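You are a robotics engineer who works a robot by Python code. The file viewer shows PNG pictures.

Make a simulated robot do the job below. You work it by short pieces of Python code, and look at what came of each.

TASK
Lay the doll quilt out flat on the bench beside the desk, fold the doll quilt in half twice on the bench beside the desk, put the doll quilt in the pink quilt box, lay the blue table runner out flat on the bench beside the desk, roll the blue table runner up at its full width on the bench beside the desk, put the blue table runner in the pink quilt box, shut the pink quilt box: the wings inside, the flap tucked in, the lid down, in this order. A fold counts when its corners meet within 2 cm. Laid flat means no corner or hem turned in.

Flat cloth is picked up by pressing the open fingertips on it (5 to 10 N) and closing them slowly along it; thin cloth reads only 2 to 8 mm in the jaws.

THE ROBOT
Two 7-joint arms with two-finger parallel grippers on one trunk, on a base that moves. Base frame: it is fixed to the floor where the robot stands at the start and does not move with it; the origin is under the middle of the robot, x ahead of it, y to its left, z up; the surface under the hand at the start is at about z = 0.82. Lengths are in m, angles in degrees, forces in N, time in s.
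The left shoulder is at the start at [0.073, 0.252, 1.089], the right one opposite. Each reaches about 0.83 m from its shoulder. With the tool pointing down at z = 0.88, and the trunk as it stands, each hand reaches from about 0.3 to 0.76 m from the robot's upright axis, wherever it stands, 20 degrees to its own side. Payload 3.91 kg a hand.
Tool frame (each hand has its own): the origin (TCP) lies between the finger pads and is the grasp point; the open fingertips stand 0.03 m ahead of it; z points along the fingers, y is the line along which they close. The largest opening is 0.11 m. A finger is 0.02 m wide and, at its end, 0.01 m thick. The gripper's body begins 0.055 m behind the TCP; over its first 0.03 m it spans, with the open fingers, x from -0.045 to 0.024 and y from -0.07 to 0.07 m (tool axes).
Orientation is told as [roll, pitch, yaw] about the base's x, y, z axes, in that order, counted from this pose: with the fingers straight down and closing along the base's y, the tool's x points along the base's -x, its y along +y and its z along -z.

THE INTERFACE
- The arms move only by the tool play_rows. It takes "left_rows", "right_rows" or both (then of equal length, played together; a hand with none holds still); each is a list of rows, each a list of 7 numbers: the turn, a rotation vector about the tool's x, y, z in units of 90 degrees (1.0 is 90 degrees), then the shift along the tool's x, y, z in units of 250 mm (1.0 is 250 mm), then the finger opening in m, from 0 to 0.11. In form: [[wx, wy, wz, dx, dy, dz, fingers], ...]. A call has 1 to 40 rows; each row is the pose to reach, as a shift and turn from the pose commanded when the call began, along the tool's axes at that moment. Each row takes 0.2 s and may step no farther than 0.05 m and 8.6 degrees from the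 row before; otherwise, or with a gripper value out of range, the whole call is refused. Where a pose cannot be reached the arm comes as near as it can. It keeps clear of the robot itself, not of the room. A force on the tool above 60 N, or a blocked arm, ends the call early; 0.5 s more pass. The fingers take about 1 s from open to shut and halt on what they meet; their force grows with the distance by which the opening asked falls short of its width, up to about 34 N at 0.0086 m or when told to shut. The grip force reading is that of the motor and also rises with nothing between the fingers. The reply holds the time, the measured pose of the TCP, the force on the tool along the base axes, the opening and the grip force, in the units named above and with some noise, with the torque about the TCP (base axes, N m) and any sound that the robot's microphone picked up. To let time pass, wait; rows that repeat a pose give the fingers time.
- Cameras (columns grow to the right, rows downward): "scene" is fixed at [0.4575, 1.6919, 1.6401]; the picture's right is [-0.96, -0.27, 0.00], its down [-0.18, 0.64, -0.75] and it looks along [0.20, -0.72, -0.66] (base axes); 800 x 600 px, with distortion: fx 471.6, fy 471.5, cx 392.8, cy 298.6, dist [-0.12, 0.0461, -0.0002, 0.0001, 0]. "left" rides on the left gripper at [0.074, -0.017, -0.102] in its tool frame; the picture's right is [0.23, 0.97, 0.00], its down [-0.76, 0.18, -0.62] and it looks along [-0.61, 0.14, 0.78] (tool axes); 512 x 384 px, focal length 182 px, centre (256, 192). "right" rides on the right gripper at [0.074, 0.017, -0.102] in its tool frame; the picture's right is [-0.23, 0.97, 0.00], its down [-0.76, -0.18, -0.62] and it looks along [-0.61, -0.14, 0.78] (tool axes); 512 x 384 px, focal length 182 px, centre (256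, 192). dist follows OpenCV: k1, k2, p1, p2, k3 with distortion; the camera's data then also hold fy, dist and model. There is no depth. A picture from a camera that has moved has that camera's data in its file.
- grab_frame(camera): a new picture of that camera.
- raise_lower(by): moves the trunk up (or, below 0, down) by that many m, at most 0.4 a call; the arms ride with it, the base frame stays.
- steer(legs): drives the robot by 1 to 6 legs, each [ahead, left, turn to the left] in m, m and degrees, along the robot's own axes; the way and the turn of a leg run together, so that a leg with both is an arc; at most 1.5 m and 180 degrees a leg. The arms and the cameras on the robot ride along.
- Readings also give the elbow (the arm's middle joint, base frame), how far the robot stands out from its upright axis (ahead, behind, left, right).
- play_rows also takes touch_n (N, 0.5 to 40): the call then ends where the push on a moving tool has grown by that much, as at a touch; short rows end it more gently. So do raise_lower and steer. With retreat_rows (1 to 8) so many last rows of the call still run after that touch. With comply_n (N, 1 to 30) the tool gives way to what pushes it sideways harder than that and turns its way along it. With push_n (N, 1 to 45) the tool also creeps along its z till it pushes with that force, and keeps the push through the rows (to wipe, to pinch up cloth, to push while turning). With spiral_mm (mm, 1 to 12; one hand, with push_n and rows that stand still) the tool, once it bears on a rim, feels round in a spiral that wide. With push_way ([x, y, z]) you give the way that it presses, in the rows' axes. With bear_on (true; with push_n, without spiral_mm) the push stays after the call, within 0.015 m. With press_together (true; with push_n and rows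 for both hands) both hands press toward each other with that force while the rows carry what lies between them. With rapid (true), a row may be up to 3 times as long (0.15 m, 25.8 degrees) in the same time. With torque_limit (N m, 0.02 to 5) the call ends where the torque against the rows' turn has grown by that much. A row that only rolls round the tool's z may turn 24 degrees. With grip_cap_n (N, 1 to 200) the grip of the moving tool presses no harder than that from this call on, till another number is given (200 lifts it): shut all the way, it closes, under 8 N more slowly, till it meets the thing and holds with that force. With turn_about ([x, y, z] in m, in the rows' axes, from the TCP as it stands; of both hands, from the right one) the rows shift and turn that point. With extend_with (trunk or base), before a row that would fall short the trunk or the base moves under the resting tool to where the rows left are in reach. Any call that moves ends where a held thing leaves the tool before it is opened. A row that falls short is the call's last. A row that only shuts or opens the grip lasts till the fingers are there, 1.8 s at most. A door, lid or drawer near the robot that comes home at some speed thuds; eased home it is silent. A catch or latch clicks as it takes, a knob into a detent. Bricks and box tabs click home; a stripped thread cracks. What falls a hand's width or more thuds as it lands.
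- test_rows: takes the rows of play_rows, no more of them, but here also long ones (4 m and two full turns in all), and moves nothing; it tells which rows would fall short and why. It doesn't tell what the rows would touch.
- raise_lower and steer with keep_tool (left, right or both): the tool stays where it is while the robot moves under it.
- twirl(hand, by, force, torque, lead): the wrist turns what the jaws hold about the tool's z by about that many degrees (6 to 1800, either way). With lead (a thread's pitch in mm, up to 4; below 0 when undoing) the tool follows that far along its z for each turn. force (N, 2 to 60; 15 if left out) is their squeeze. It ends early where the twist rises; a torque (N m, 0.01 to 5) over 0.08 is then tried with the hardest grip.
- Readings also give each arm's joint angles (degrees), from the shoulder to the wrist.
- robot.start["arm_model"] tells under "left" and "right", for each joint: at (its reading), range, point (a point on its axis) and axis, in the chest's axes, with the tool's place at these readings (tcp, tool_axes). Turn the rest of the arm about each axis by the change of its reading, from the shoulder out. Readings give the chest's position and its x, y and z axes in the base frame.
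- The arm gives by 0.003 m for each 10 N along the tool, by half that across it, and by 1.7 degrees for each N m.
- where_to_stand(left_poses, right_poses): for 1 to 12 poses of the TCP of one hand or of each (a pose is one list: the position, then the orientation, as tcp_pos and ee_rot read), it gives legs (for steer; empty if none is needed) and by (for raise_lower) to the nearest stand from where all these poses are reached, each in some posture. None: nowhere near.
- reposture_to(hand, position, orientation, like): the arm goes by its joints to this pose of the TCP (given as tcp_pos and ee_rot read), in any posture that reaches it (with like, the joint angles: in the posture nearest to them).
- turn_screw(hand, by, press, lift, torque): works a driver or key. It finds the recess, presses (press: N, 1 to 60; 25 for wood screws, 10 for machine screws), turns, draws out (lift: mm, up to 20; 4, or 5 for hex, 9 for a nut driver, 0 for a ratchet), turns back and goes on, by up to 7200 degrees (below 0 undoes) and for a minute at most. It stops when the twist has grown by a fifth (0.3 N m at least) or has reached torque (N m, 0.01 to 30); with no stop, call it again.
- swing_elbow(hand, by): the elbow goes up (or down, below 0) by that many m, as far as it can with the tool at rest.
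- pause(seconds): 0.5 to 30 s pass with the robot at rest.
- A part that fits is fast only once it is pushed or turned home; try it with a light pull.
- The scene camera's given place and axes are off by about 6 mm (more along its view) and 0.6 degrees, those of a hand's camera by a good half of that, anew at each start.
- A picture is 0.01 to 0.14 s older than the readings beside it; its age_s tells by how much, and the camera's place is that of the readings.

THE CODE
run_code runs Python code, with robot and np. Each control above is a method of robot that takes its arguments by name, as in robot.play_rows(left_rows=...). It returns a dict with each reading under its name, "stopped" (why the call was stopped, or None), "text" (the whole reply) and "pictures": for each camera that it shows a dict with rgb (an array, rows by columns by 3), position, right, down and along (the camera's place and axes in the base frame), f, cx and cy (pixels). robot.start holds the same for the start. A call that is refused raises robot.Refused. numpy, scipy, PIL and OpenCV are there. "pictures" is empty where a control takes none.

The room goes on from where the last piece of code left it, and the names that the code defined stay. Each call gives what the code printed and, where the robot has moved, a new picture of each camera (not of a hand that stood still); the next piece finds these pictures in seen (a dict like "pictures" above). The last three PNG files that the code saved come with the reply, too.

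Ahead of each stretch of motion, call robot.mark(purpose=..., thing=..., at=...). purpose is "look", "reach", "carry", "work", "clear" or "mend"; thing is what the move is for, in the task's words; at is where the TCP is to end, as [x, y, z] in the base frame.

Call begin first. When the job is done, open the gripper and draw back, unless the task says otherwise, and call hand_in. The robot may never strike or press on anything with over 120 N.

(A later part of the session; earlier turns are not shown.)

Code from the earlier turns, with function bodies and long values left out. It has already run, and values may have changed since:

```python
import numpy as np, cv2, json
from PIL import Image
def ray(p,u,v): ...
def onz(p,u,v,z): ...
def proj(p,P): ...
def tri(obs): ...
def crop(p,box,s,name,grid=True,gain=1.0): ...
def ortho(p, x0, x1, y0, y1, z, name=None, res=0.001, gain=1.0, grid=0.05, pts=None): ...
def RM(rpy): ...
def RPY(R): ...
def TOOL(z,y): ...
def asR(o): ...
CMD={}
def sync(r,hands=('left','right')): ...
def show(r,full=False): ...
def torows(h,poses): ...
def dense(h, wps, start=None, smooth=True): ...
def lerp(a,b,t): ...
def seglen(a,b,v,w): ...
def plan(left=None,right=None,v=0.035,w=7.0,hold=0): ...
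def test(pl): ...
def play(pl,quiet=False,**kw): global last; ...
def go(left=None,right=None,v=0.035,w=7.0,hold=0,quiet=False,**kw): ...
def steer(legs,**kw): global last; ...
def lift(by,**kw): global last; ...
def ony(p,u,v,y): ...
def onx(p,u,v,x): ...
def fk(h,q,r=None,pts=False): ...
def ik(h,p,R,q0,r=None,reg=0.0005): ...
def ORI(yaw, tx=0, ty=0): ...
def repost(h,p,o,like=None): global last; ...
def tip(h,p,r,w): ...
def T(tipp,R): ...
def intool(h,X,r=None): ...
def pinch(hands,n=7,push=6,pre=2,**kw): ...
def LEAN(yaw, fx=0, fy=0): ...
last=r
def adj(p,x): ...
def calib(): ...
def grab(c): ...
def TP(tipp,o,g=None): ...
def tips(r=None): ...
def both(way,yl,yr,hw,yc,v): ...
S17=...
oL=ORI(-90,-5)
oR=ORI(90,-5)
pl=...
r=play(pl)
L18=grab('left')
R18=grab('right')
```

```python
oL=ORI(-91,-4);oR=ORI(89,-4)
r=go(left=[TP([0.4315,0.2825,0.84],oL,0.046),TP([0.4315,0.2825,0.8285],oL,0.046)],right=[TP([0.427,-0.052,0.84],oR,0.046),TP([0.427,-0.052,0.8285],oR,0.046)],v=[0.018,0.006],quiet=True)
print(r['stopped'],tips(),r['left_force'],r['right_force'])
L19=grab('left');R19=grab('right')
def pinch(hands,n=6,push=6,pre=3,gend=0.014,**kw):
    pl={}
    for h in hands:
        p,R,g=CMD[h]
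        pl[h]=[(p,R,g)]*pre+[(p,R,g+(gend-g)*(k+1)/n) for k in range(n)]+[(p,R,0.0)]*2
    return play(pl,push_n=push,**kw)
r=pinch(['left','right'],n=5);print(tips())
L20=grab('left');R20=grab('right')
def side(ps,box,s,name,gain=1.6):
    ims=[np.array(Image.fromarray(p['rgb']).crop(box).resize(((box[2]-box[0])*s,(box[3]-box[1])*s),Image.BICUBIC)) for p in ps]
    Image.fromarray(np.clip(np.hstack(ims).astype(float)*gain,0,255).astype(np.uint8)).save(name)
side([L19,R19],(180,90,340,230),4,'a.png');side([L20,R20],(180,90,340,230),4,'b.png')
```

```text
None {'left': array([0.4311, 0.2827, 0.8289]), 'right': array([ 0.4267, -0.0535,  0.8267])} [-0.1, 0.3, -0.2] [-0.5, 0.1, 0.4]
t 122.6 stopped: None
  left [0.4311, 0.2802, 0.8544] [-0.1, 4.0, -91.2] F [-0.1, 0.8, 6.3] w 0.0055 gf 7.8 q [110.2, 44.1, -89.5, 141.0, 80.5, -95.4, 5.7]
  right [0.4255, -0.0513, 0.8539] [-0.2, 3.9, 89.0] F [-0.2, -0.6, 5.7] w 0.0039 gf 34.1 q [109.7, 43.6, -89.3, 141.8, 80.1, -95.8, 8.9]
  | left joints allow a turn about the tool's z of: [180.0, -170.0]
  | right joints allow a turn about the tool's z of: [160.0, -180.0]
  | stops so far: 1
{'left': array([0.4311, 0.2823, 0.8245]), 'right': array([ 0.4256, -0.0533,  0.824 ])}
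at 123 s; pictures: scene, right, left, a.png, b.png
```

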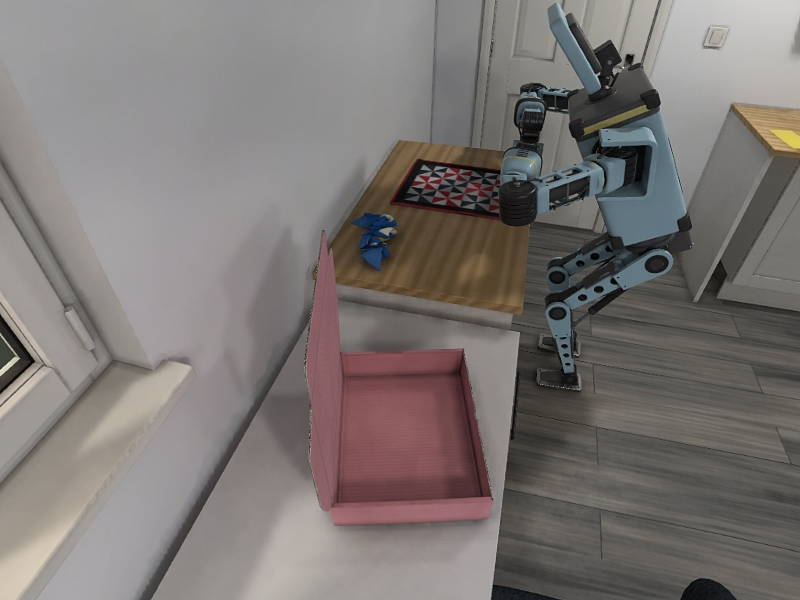

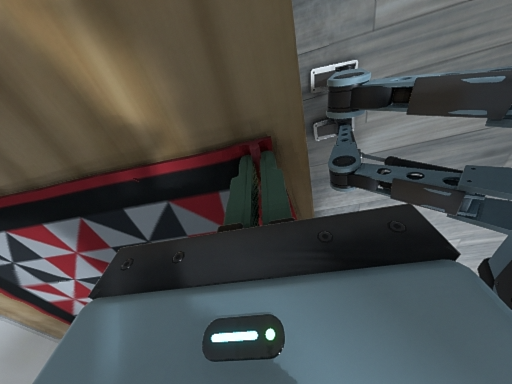

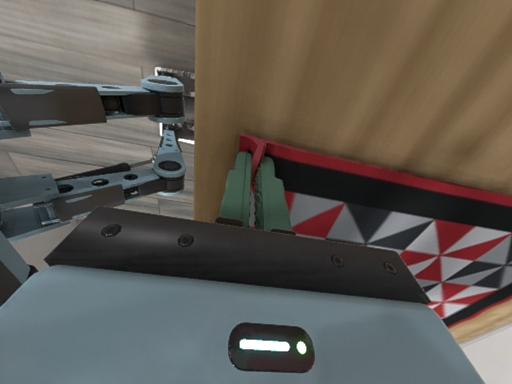

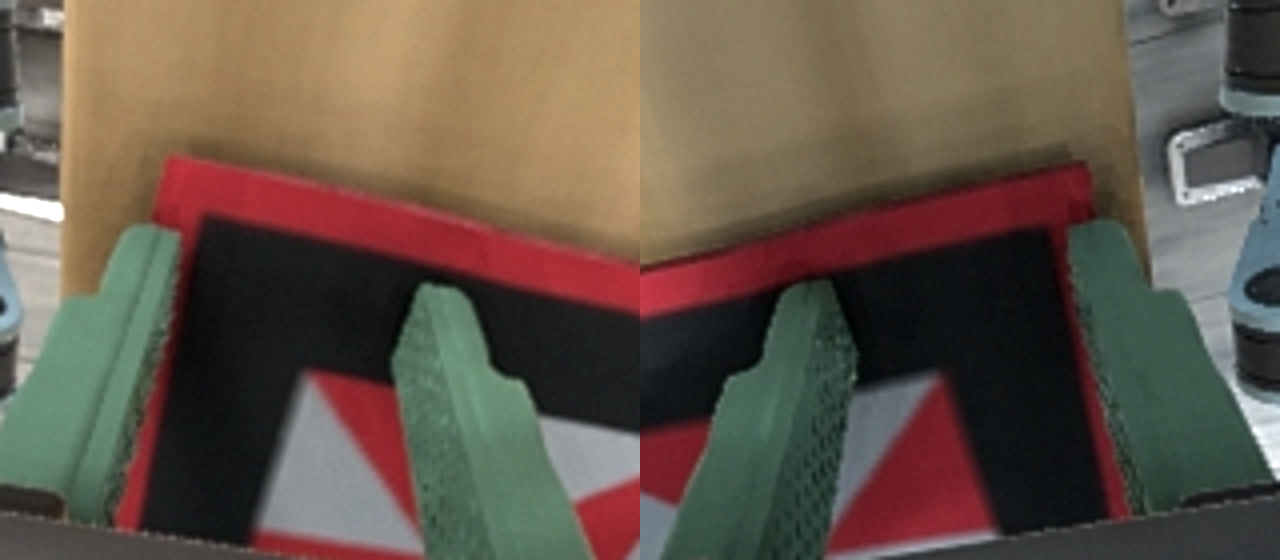

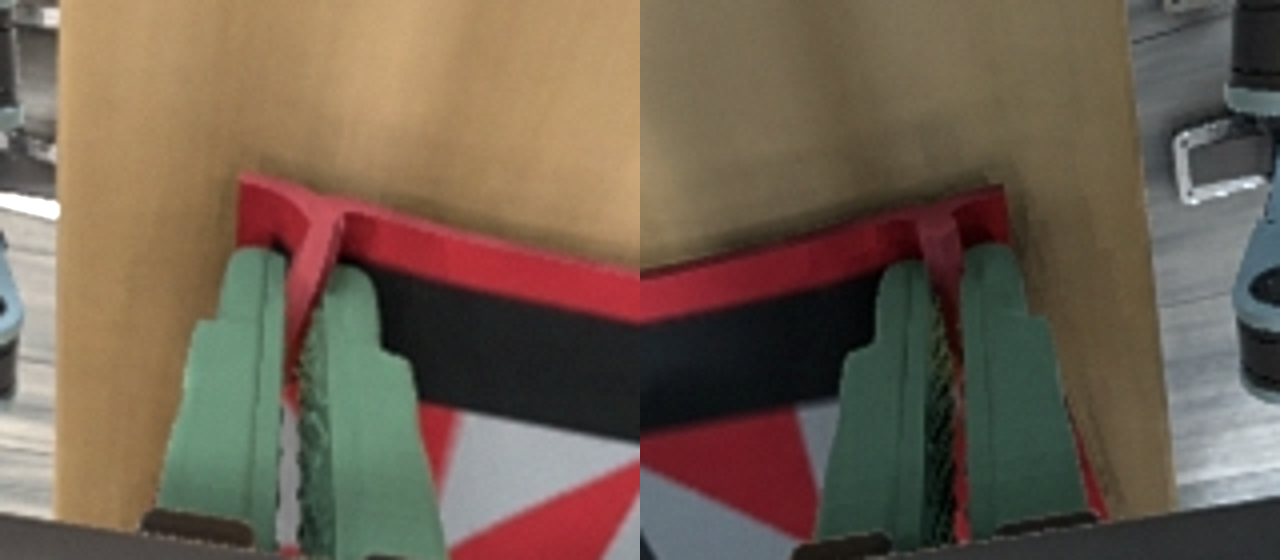

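```python
def firm(hands):
    pl={h:[(CMD[h][0],CMD[h][1],g) for g in(0.0032,0.0,0.0)] for h in hands}
    return play(pl)
r=firm(['left'])
S20=grab('scene')
a=ortho(S20,0.70,0.95,-0.15,0.35,0.825,'a.png',res=0.0005,gain=1.5,grid=0.02)
a=ortho(S17,0.70,0.95,-0.15,0.35,0.825,'b.png',res=0.0005,gain=1.5,grid=0.02)
```

```text
t 128.6 stopped: None
  left [0.4315, 0.2809, 0.8538] [-0.2, 4.0, -91.2] F [0.0, 0.1, 2.4] w 0.0054 gf 7.4 q [110.3, 44.1, -89.4, 141.0, 80.7, -95.5, 5.8]
  right [0.4256, -0.0513, 0.8539] [-0.2, 3.9, 89.1] F [-0.6, -0.3, 6.1] w 0.0039 gf 34.0 q [109.7, 43.6, -89.3, 141.8, 80.2, -95.8, 8.9]
  | left joints allow a turn about the tool's z of: [180.0, -170.0]
  | stops so far: 1
at 129 s; pictures: scene, a.png, b.png
```

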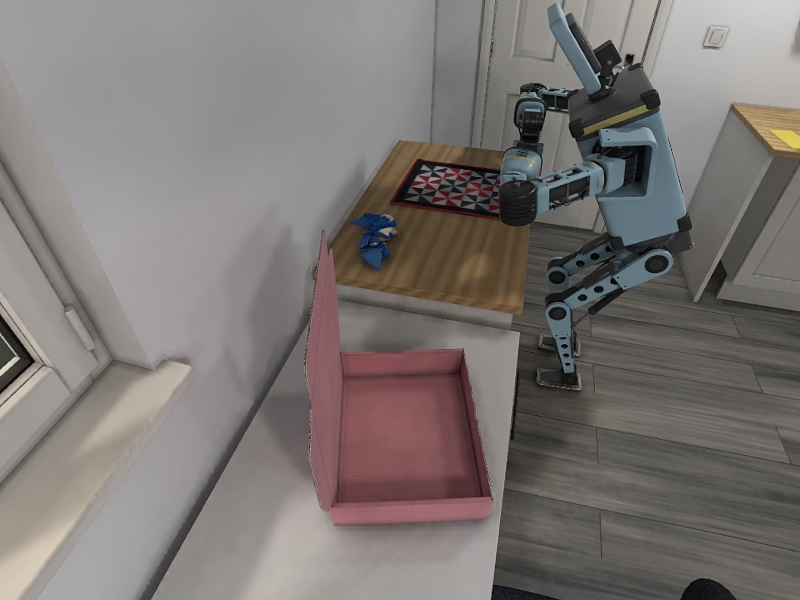

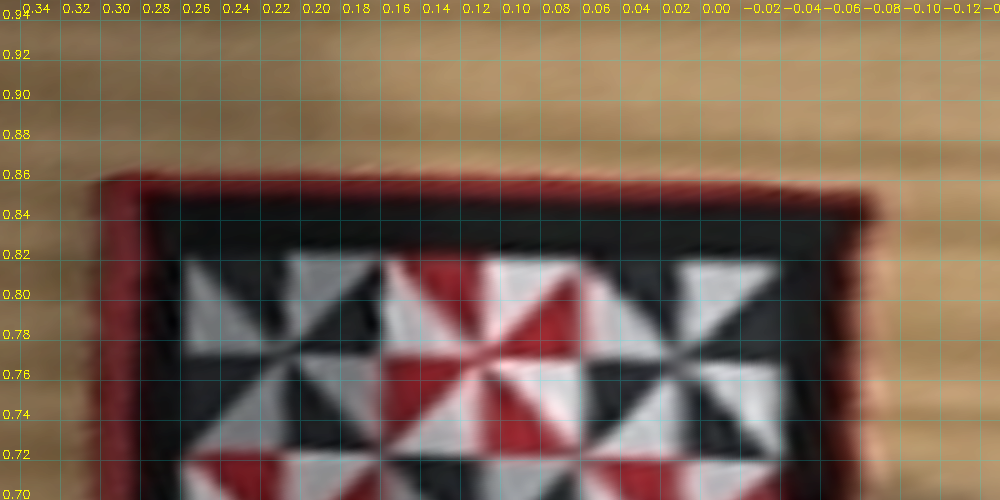

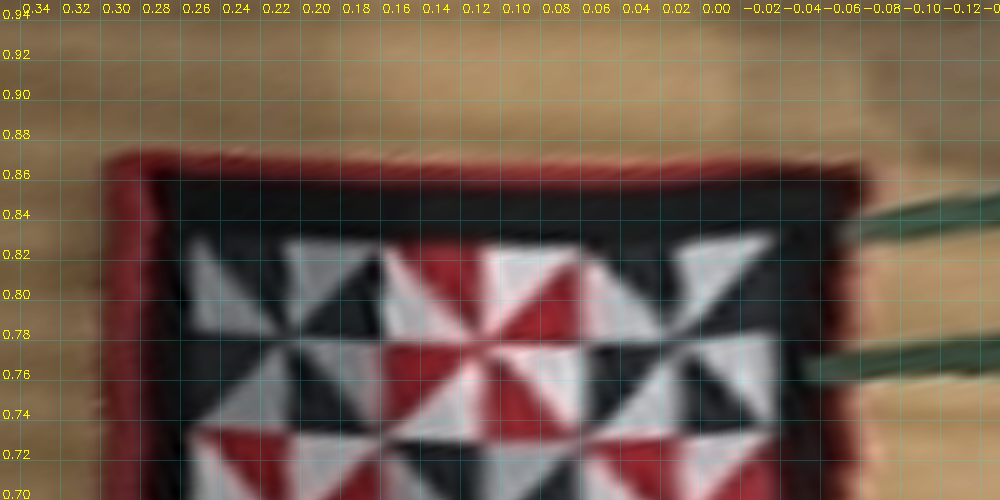

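```python
robot.mark(purpose='work',thing='doll quilt',at=[0.79,0.277,0.875])
r=go(left=[TP([0.434,0.2825,0.835],oL,0.0),TP([0.455,0.282,0.865],oL,0.0)],right=[TP([0.4285,-0.053,0.835],oR,0.0),TP([0.449,-0.053,0.865],oR,0.0)],v=[0.005,0.012],grip_cap_n=30)
L21=grab('left');R21=grab('right');side([L21,R21],(180,90,340,230),4,'b.png')
```

```text
t 130.4 stopped: None
  left [0.4558, 0.2794, 0.8924] [-0.1, 3.9, -91.1] F [0.3, 0.2, 0.5] w 0.0042 gf 30.9 q [114.6, 43.9, -84.8, 137.4, 88.1, -97.8, 2.3]
  right [0.4491, -0.0509, 0.8932] [-0.1, 3.9, 89.1] F [-0.4, 1.0, 0.6] w 0.004 gf 34.0 q [114.3, 43.5, -84.3, 138.2, 88.2, -98.2, 5.3]
  | left joints allow a turn about the tool's z of: [170.0, -170.0]
  | right joints allow a turn about the tool's z of: [160.0, -170.0]
  | stops so far: 1
at 130 s; pictures: scene, right, left, b.png
```

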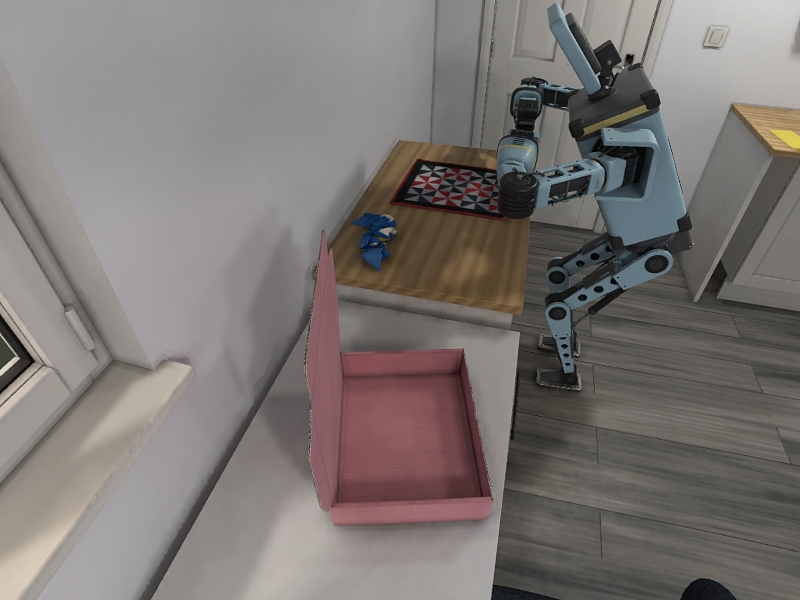

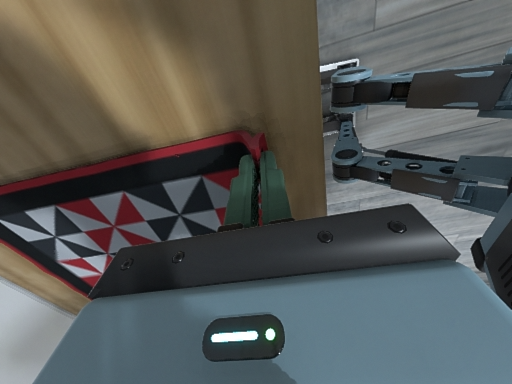

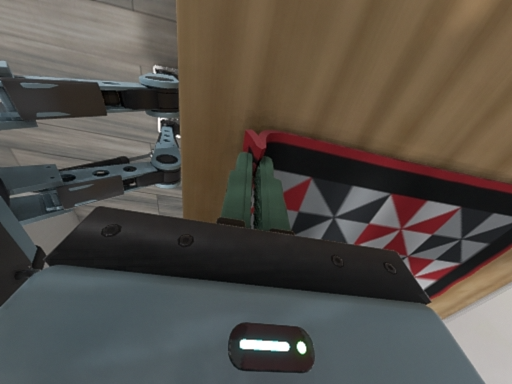

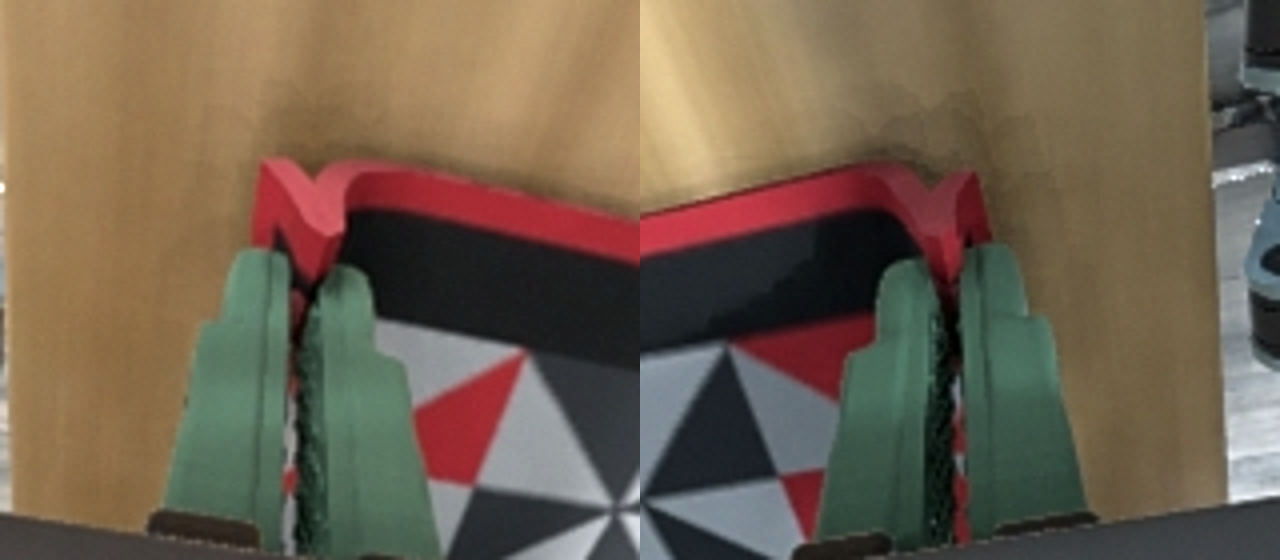

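```python
way=[(0.53,0.94),(0.585,0.98),(0.635,0.98),(0.70,0.925),(0.755,0.872)]
pl=plan(left=[TP([x+0.003,0.282-0.006*(i+1)/5,z],ORI(-91,-4+0.8*(i+1)),0.0) for i,(x,z) in enumerate(way)],right=[TP([x-0.003,-0.053-0.005*(i+1)/5,z],ORI(89,-4+0.8*(i+1)),0.0) for i,(x,z) in enumerate(way)],v=0.018)
rr=test(pl)
if 'every row' in rr['text']:
    r=play(pl);print(tips())
    L22=grab('left');R22=grab('right');S22=grab('scene');side([L22,R22],(130,60,390,240),3,'b.png')
    crop(S22,(380,140,500,230),9,'a.png',gain=1.5)
```

```text
N 24 every row is in reach
t 135.9 stopped: None
  left [0.7573, 0.2783, 0.9005] [0.1, -0.1, -91.1] F [0.2, -0.7, 0.2] w 0.0042 gf 31.4 q [118.8, 20.6, -86.1, 61.2, 86.9, -91.9, -50.5]
  right [0.7527, -0.0556, 0.8982] [-0.1, 0.3, 89.2] F [0.2, -0.3, -0.3] w 0.0039 gf 34.0 q [120.0, 22.0, -88.8, 63.3, 88.8, -90.7, -48.0]
  | left joints allow a turn about the tool's z of: [120.0, -220.0]
  | right joints allow a turn about the tool's z of: [220.0, -120.0]
  | stops so far: 1
{'left': array([0.7574, 0.2782, 0.8705]), 'right': array([ 0.7528, -0.0558,  0.8682])}
at 136 s; pictures: scene, right, left, b.png, a.png
```

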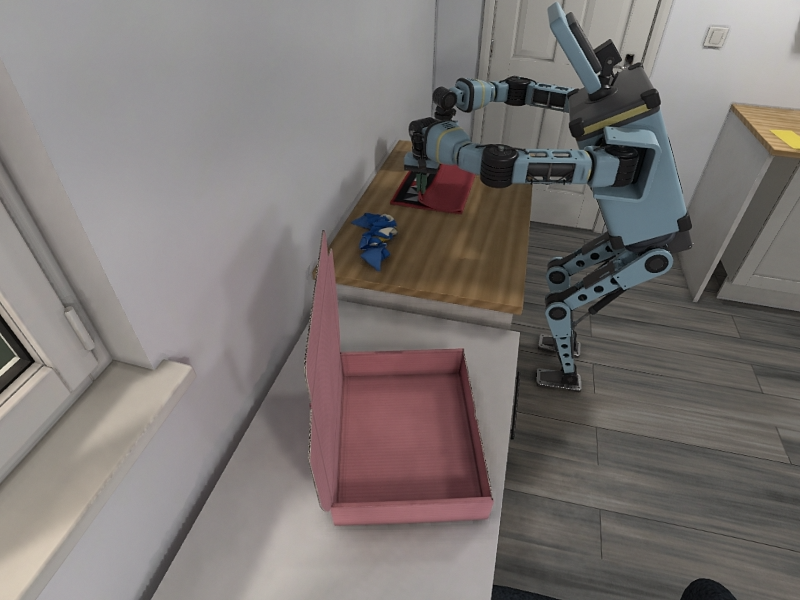

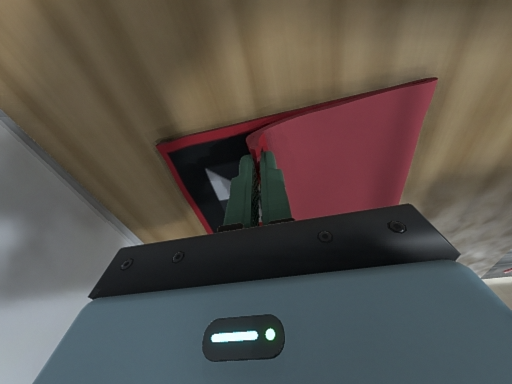

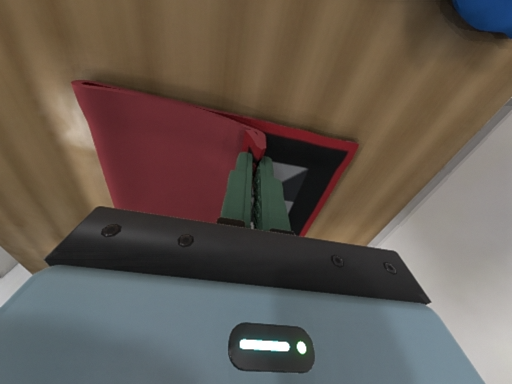

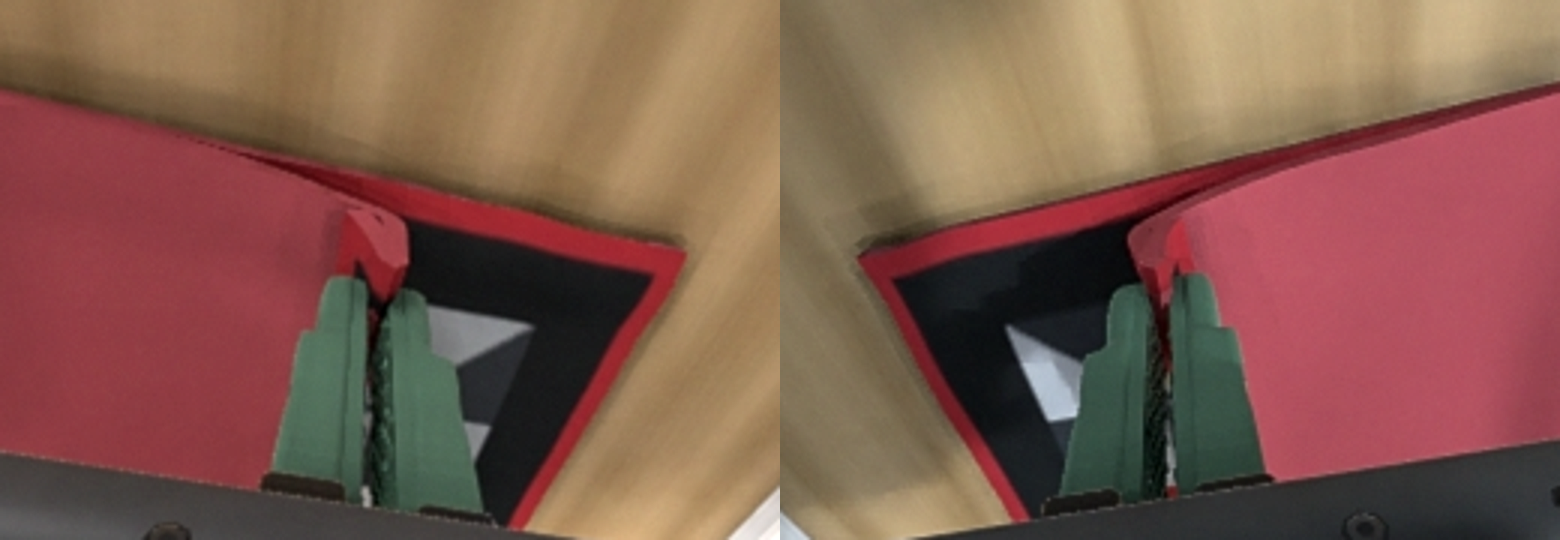

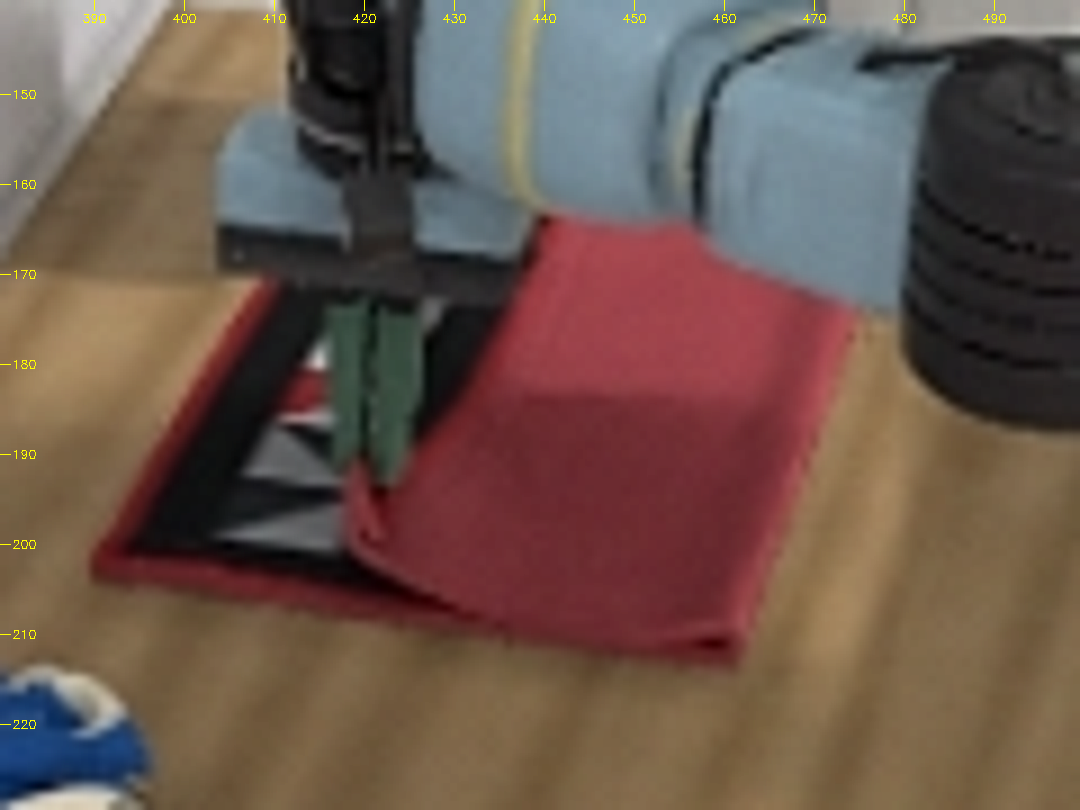

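```python
crop(L22,(55,60,135,120),10,'a.png',gain=1.7);crop(R22,(380,60,460,120),10,'b.png',gain=1.7)
print('far L',onz(L22,358,144,0.825),'far R',onz(R22,155.5,146,0.825))
print('crease L',onz(L22,72,82,0.828),onz(L22,113,205,0.83),'crease R',onz(R22,437.5,79,0.828),onz(R22,400,203,0.83))
print(tri([(L22,72,82),(S22,461.5,211.5)]))
# held corner tips
for n,p,uv,y in(('Ltip',L22,(246,129.5),0.298),('Lapex',L22,(259,148),0.298),('Lbend',L22,(265.5,137),0.298),('Rtip',R22,(265,131.5),-0.077),('Rapex',R22,(257,148),-0.077)): print(n,ony(p,*uv,y))
print(tri([(L22,246,129.5),(S22,422,199)]),tri([(L22,259,148),(S22,419.5,192)]))
side([L22,R22],(225,110,290,180),10,'c.png',gain=1.8)
```

```text
far L [0.8605 0.2973 0.825 ] far R [ 0.856  -0.0778  0.825 ]
crease L [0.5982 0.2976 0.828 ] [0.5954 0.1581 0.83  ] crease R [ 0.594 -0.075  0.828] [0.5934 0.064  0.83  ]
(array([0.6082, 0.302 , 0.8361]), [0.0029, 0.0029])
Ltip [0.7446 0.298  0.853 ]
Lapex [0.7551 0.298  0.8831]
Lbend [0.7608 0.298  0.8603]
Rtip [ 0.7399 -0.077   0.8573]
Rapex [ 0.7466 -0.077   0.8851]
(array([0.7454, 0.3008, 0.86  ]), [0.001, 0.001]) (array([0.7557, 0.2983, 0.8835]), [0.0006, 0.0006])
at 136 s; pictures: a.png, b.png, c.png
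```

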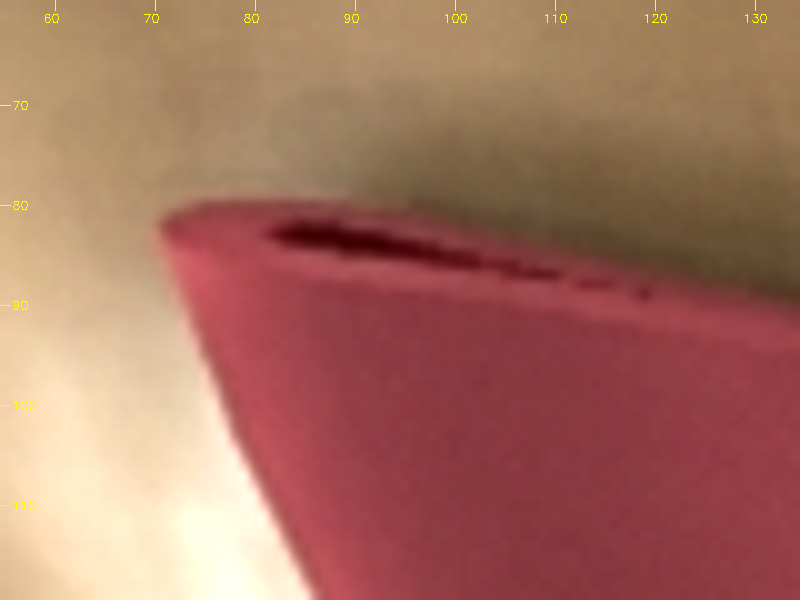

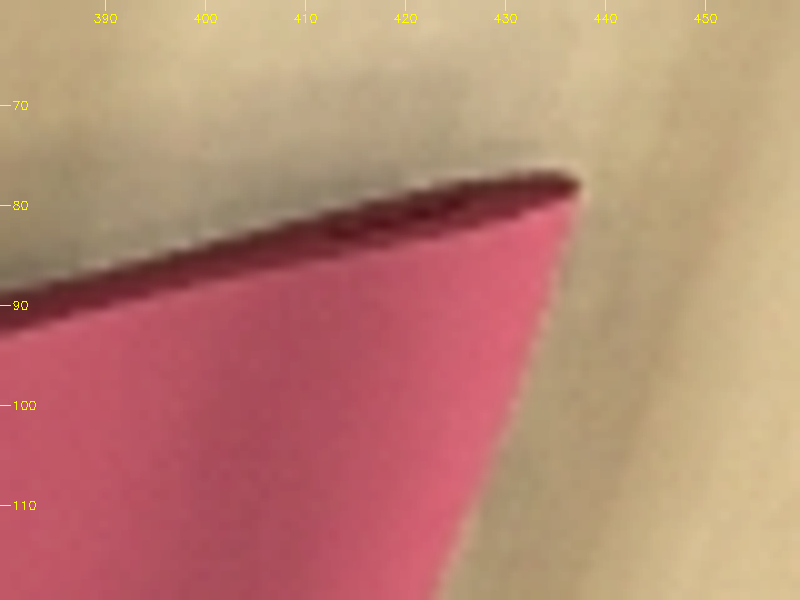

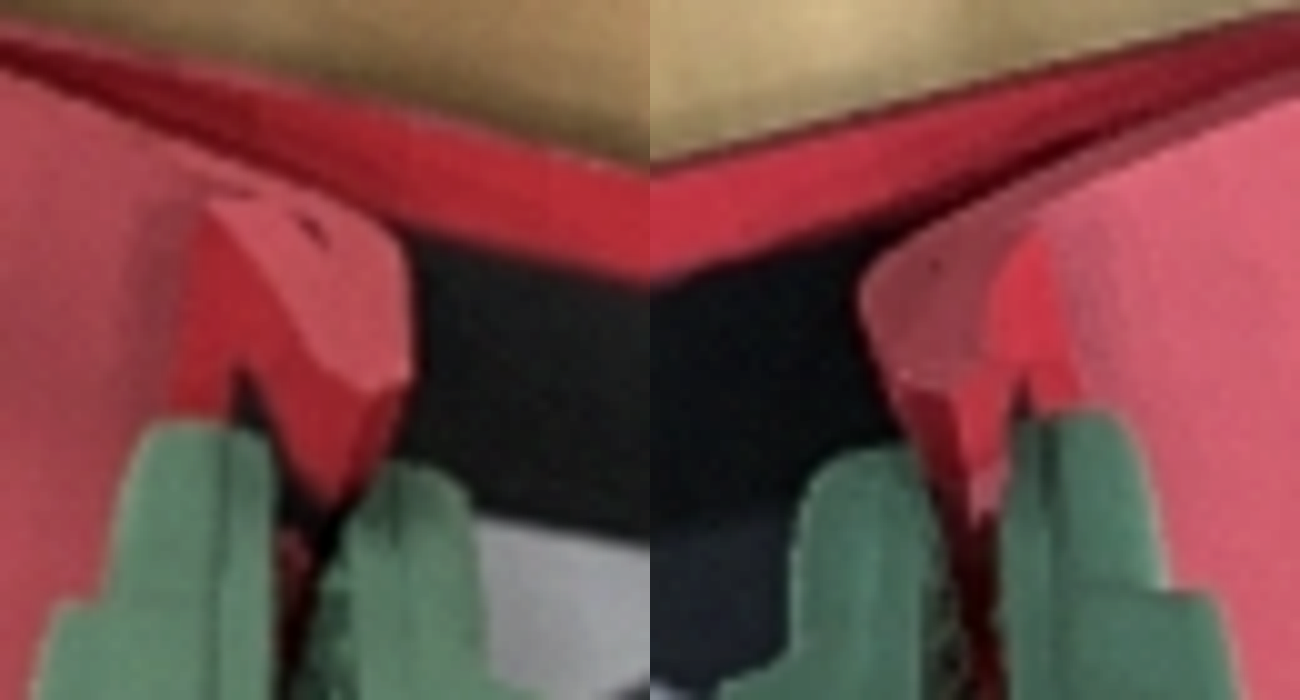

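```python
pl=plan(left=[TP([0.785,0.2765,0.860],ORI(-91,0),0.0),TP([0.808,0.276,0.852],ORI(-91,0),0.0)],right=[TP([0.779,-0.058,0.860],ORI(89,0),0.0),TP([0.802,-0.058,0.852],ORI(89,0),0.0)],v=0.008)
rr=test(pl)
if 'every row' in rr['text']:
    r=play(pl);print(tips())
    L23=grab('left');R23=grab('right');S23=grab('scene')
    a=ortho(L23,0.58,0.90,0.16,0.34,0.827,None,res=0.0004,gain=1.5,grid=0.02)
    b=ortho(R23,0.58,0.90,-0.12,0.06,0.827,None,res=0.0004,gain=1.5,grid=0.02)
    Image.fromarray(np.hstack([a,b])).save('b.png')
    crop(S23,(380,140,500,230),9,'a.png',gain=1.5)
```

```text
N 8 every row is in reach
t 138.3 stopped: None
  left [0.807, 0.2779, 0.8811] [0.1, -0.1, -91.0] F [-0.1, -0.3, -0.8] w 0.0042 gf 30.6 q [117.7, 7.8, -85.7, 32.8, 85.2, -89.6, -66.0]
  right [0.8013, -0.0573, 0.8781] [-0.1, 0.3, 89.2] F [-0.4, 0.1, -0.4] w 0.004 gf 34.1 q [118.3, 10.5, -88.3, 37.7, 87.4, -89.0, -62.1]
  | left joints allow a turn about the tool's z of: [100.0, -240.0]
  | right joints allow a turn about the tool's z of: [230.0, -110.0]
  | stops so far: 1
{'left': array([0.8071, 0.2778, 0.8511]), 'right': array([ 0.8014, -0.0575,  0.8481])}
at 138 s; pictures: scene, right, left, b.png, a.png
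```

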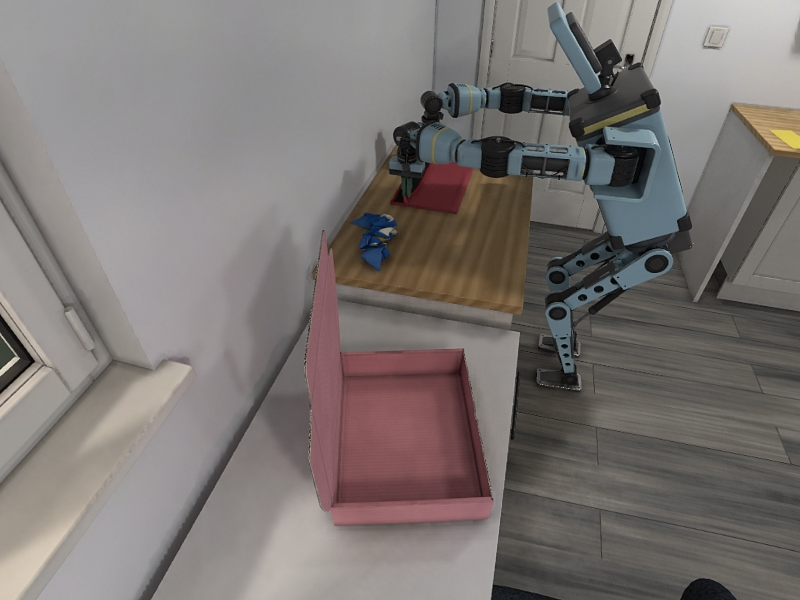

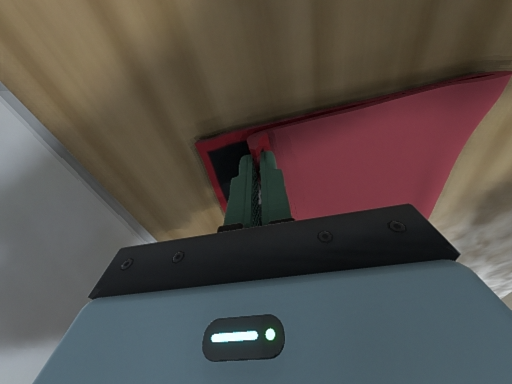

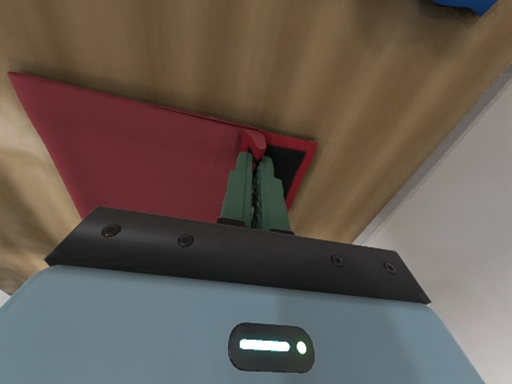

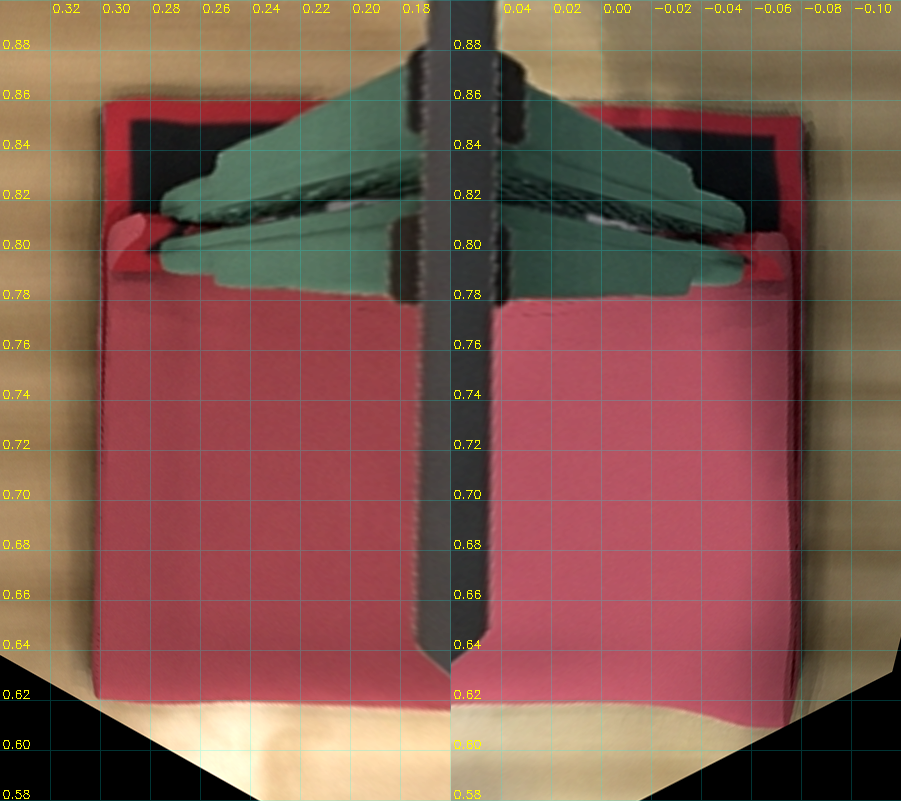

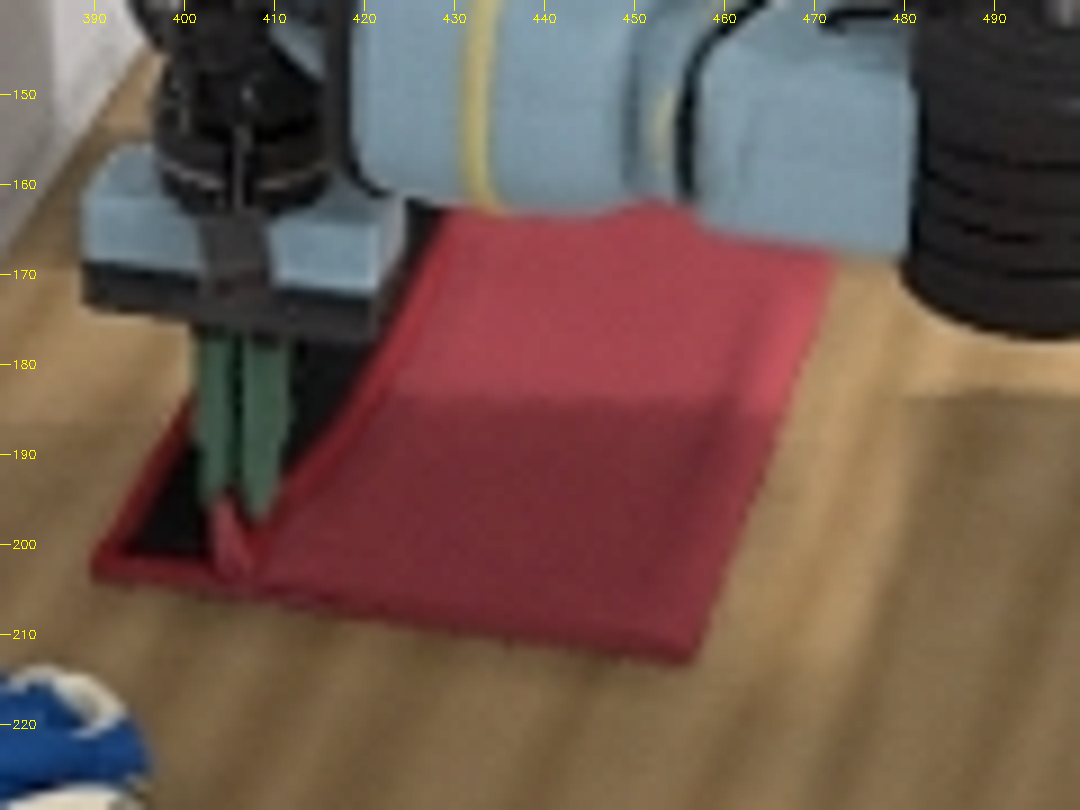

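```python
oL2=LEAN(-91,4);oR2=LEAN(89,4);oL3=LEAN(-91,14);oR3=LEAN(89,14)
pl=plan(left=[TP([0.815,0.276,0.849],oL2,0.0),TP([0.822,0.276,0.851],oL2,0.02),TP([0.832,0.276,0.856],LEAN(-91,9),0.04),TP([0.845,0.276,0.89],oL3,0.05),TP([0.80,0.27,0.97],LEAN(-91,8),0.05)],
right=[TP([0.809,-0.060,0.849],oR2,0.0),TP([0.816,-0.060,0.851],oR2,0.02),TP([0.826,-0.060,0.856],LEAN(89,9),0.04),TP([0.839,-0.060,0.89],oR3,0.05),TP([0.80,-0.06,0.97],LEAN(89,8),0.05)],v=[0.004,0.004,0.006,0.015,0.03])
rr=test(pl)
if 'every row' in rr['text']:
    robot.mark(purpose='clear',thing='doll quilt',at=[0.796,0.27,1.0])
    r=play(pl);print(tips())
    L24=grab('left');R24=grab('right');S24=grab('scene')
    a=ortho(L24,0.58,0.90,0.05,0.34,0.829,None,res=0.0004,gain=1.5,grid=0.02)
    b=ortho(R24,0.58,0.90,-0.12,0.17,0.829,None,res=0.0004,gain=1.5,grid=0.02)
    Image.fromarray(np.hstack([a,b])).save('b.png')
    crop(S24,(380,140,500,230),9,'a.png',gain=1.5)
```

```text
N 13 every row is in reach
t 141.4 stopped: None
  left [0.7953, 0.2704, 0.9977] [8.1, 0.1, -90.7] F [0.7, -1.0, -0.5] w 0.0507 gf 0.1 q [127.6, 16.0, -84.0, 52.4, 85.7, -93.7, -54.4]
  right [0.7964, -0.0601, 0.9971] [-8.0, -0.2, 89.1] F [0.5, -0.3, -0.3] w 0.0496 gf 0.1 q [128.1, 17.4, -85.5, 52.4, 87.0, -93.0, -54.3]
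  | left joints allow a turn about the tool's z of: [110.0, -220.0]
  | right joints allow a turn about the tool's z of: [220.0, -110.0]
  | stops so far: 1
{'left': array([0.7995, 0.2704, 0.968 ]), 'right': array([ 0.8006, -0.0601,  0.9674])}
at 141 s; pictures: scene, right, left, b.png, a.png
```

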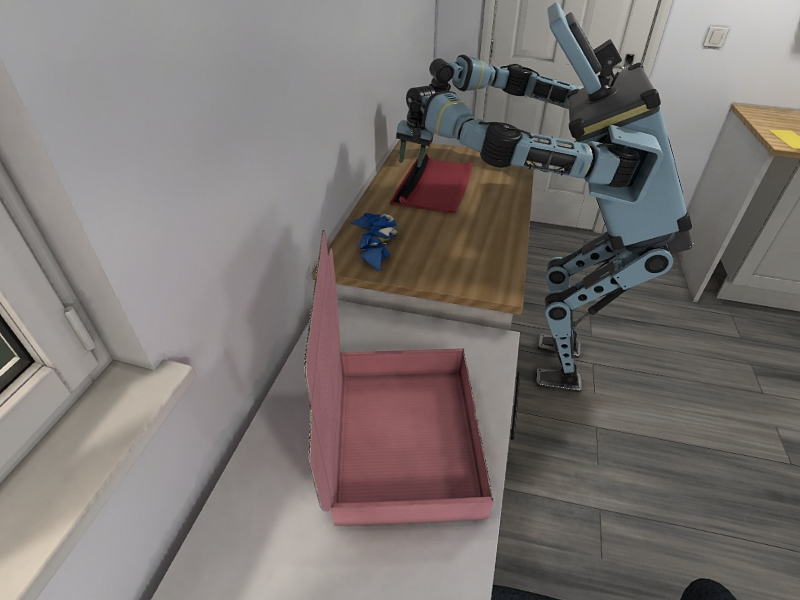

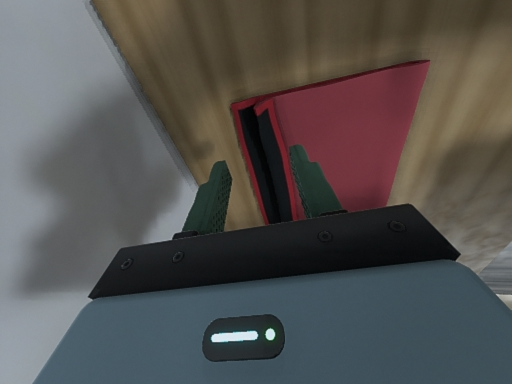

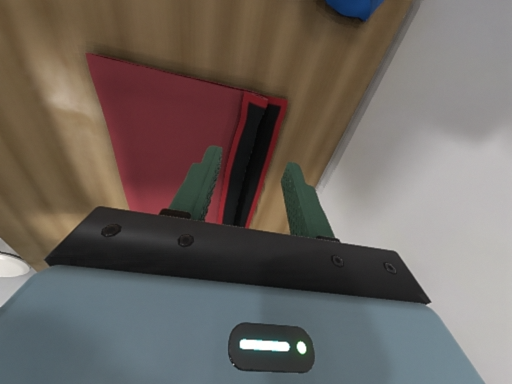

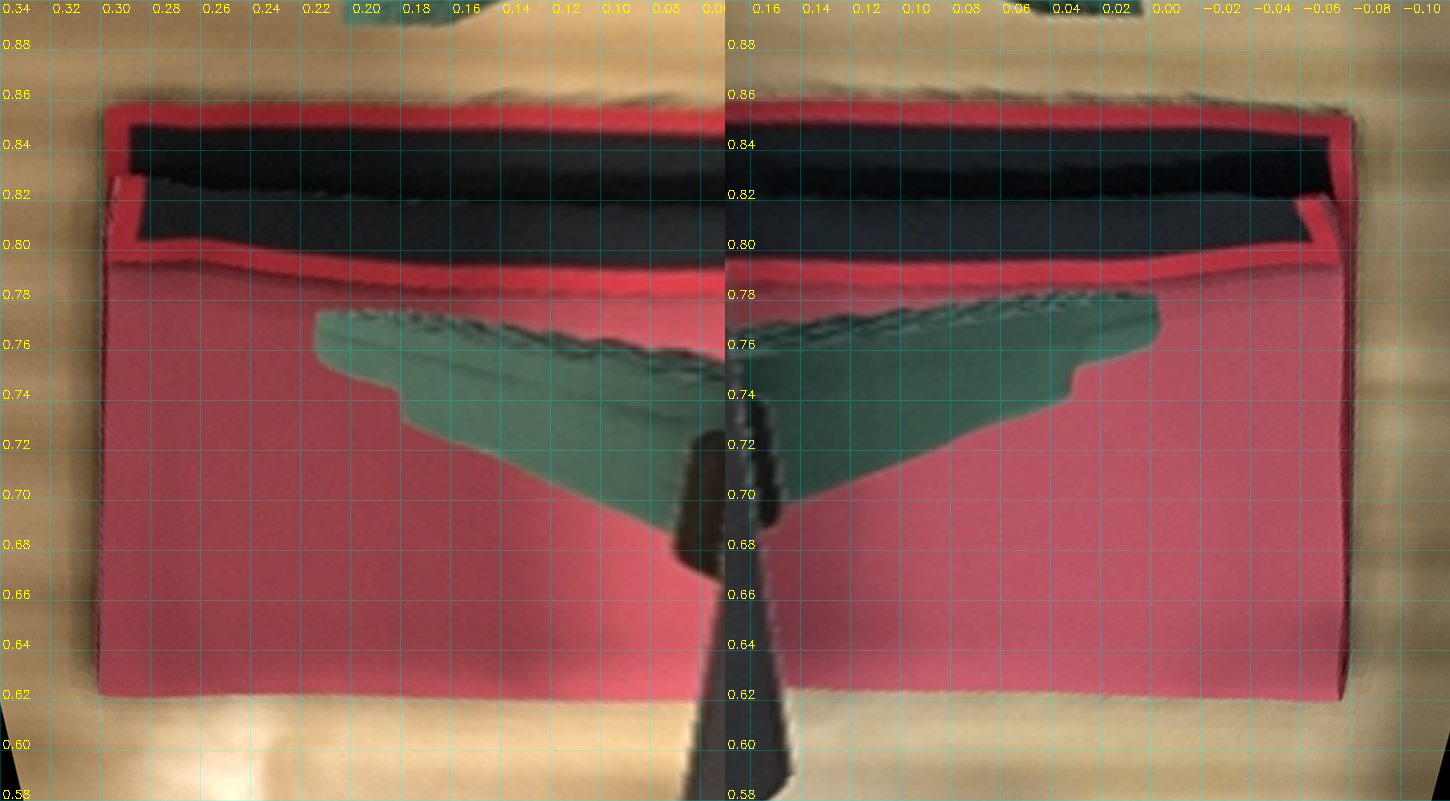

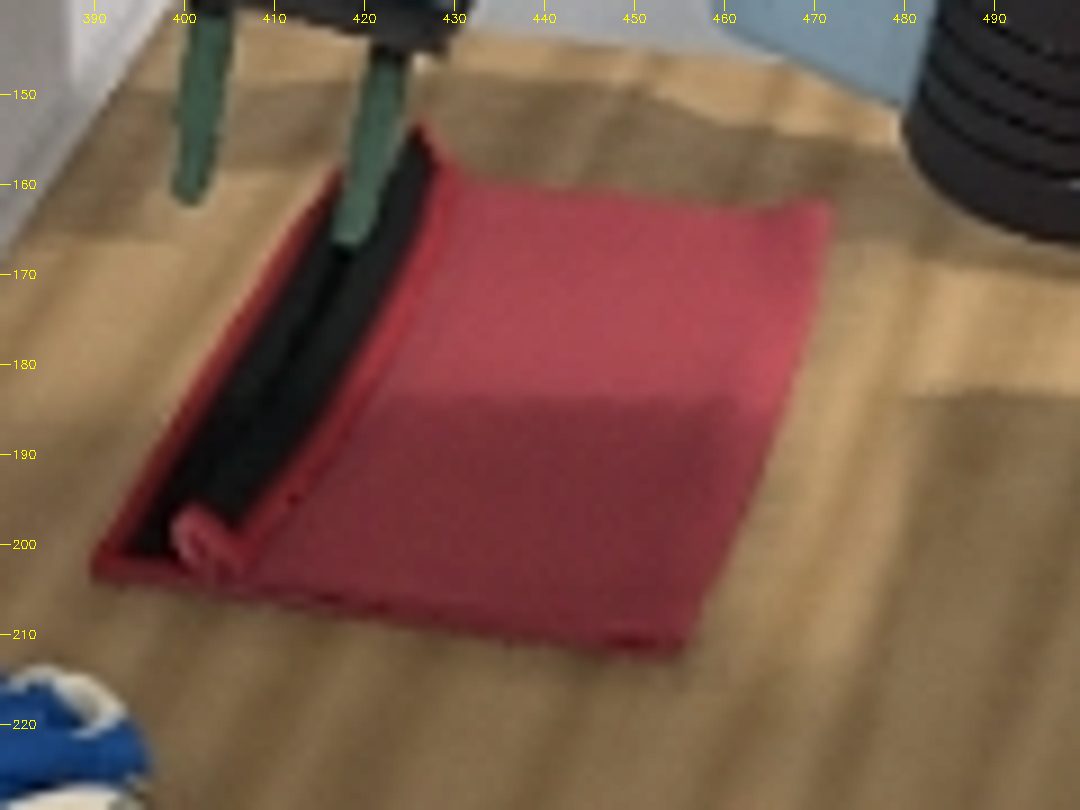

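```python
oB=ORI(0,16)
pl=plan(left=[TP([0.765,0.222,0.87],oB,0.11),TP([0.762,0.222,0.838],oB,0.11)],right=[TP([0.765,-0.002,0.87],oB,0.11),TP([0.762,-0.002,0.838],oB,0.11)],v=[0.03,0.012],w=8)
rr=test(pl)
print(robot.test_rows(left_rows=torows('left',[pl['left'][-1],TP([0.868,0.222,0.833],ORI(0,22),0.11)]),right_rows=torows('right',[pl['right'][-1],TP([0.868,-0.002,0.833],ORI(0,22),0.11)]))['text'])
if 'every row' in rr['text']:
    robot.mark(purpose='mend',thing='doll quilt',at=[0.857,0.222,0.862])
    r=play(pl);print(tips())
    L25=grab('left');R25=grab('right');S25=grab('scene')
    crop(S25,(380,140,500,230),9,'a.png',gain=1.5)
```

```text
N 15 every row is in reach
every row is in reach
t 144.8 stopped: None
  left [0.7532, 0.2223, 0.8646] [0.0, -15.9, 0.2] F [0.6, -1.1, -0.3] w 0.1099 gf 0.0 q [115.1, 21.3, -87.7, 76.7, 71.5, -80.2, 56.9]
  right [0.7541, 0.0002, 0.864] [0.0, -15.8, 0.2] F [-0.1, 0.2, -0.3] w 0.1094 gf 0.1 q [116.3, 21.8, -89.8, 76.7, 73.2, -78.6, 56.3]
  | left joints allow a turn about the tool's z of: [230.0, -120.0]
  | right joints allow a turn about the tool's z of: [120.0, -230.0]
  | stops so far: 1
{'left': array([0.7614, 0.2223, 0.8357]), 'right': array([0.7623, 0.0002, 0.8351])}
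at 145 s; pictures: scene, right, left, a.png
```

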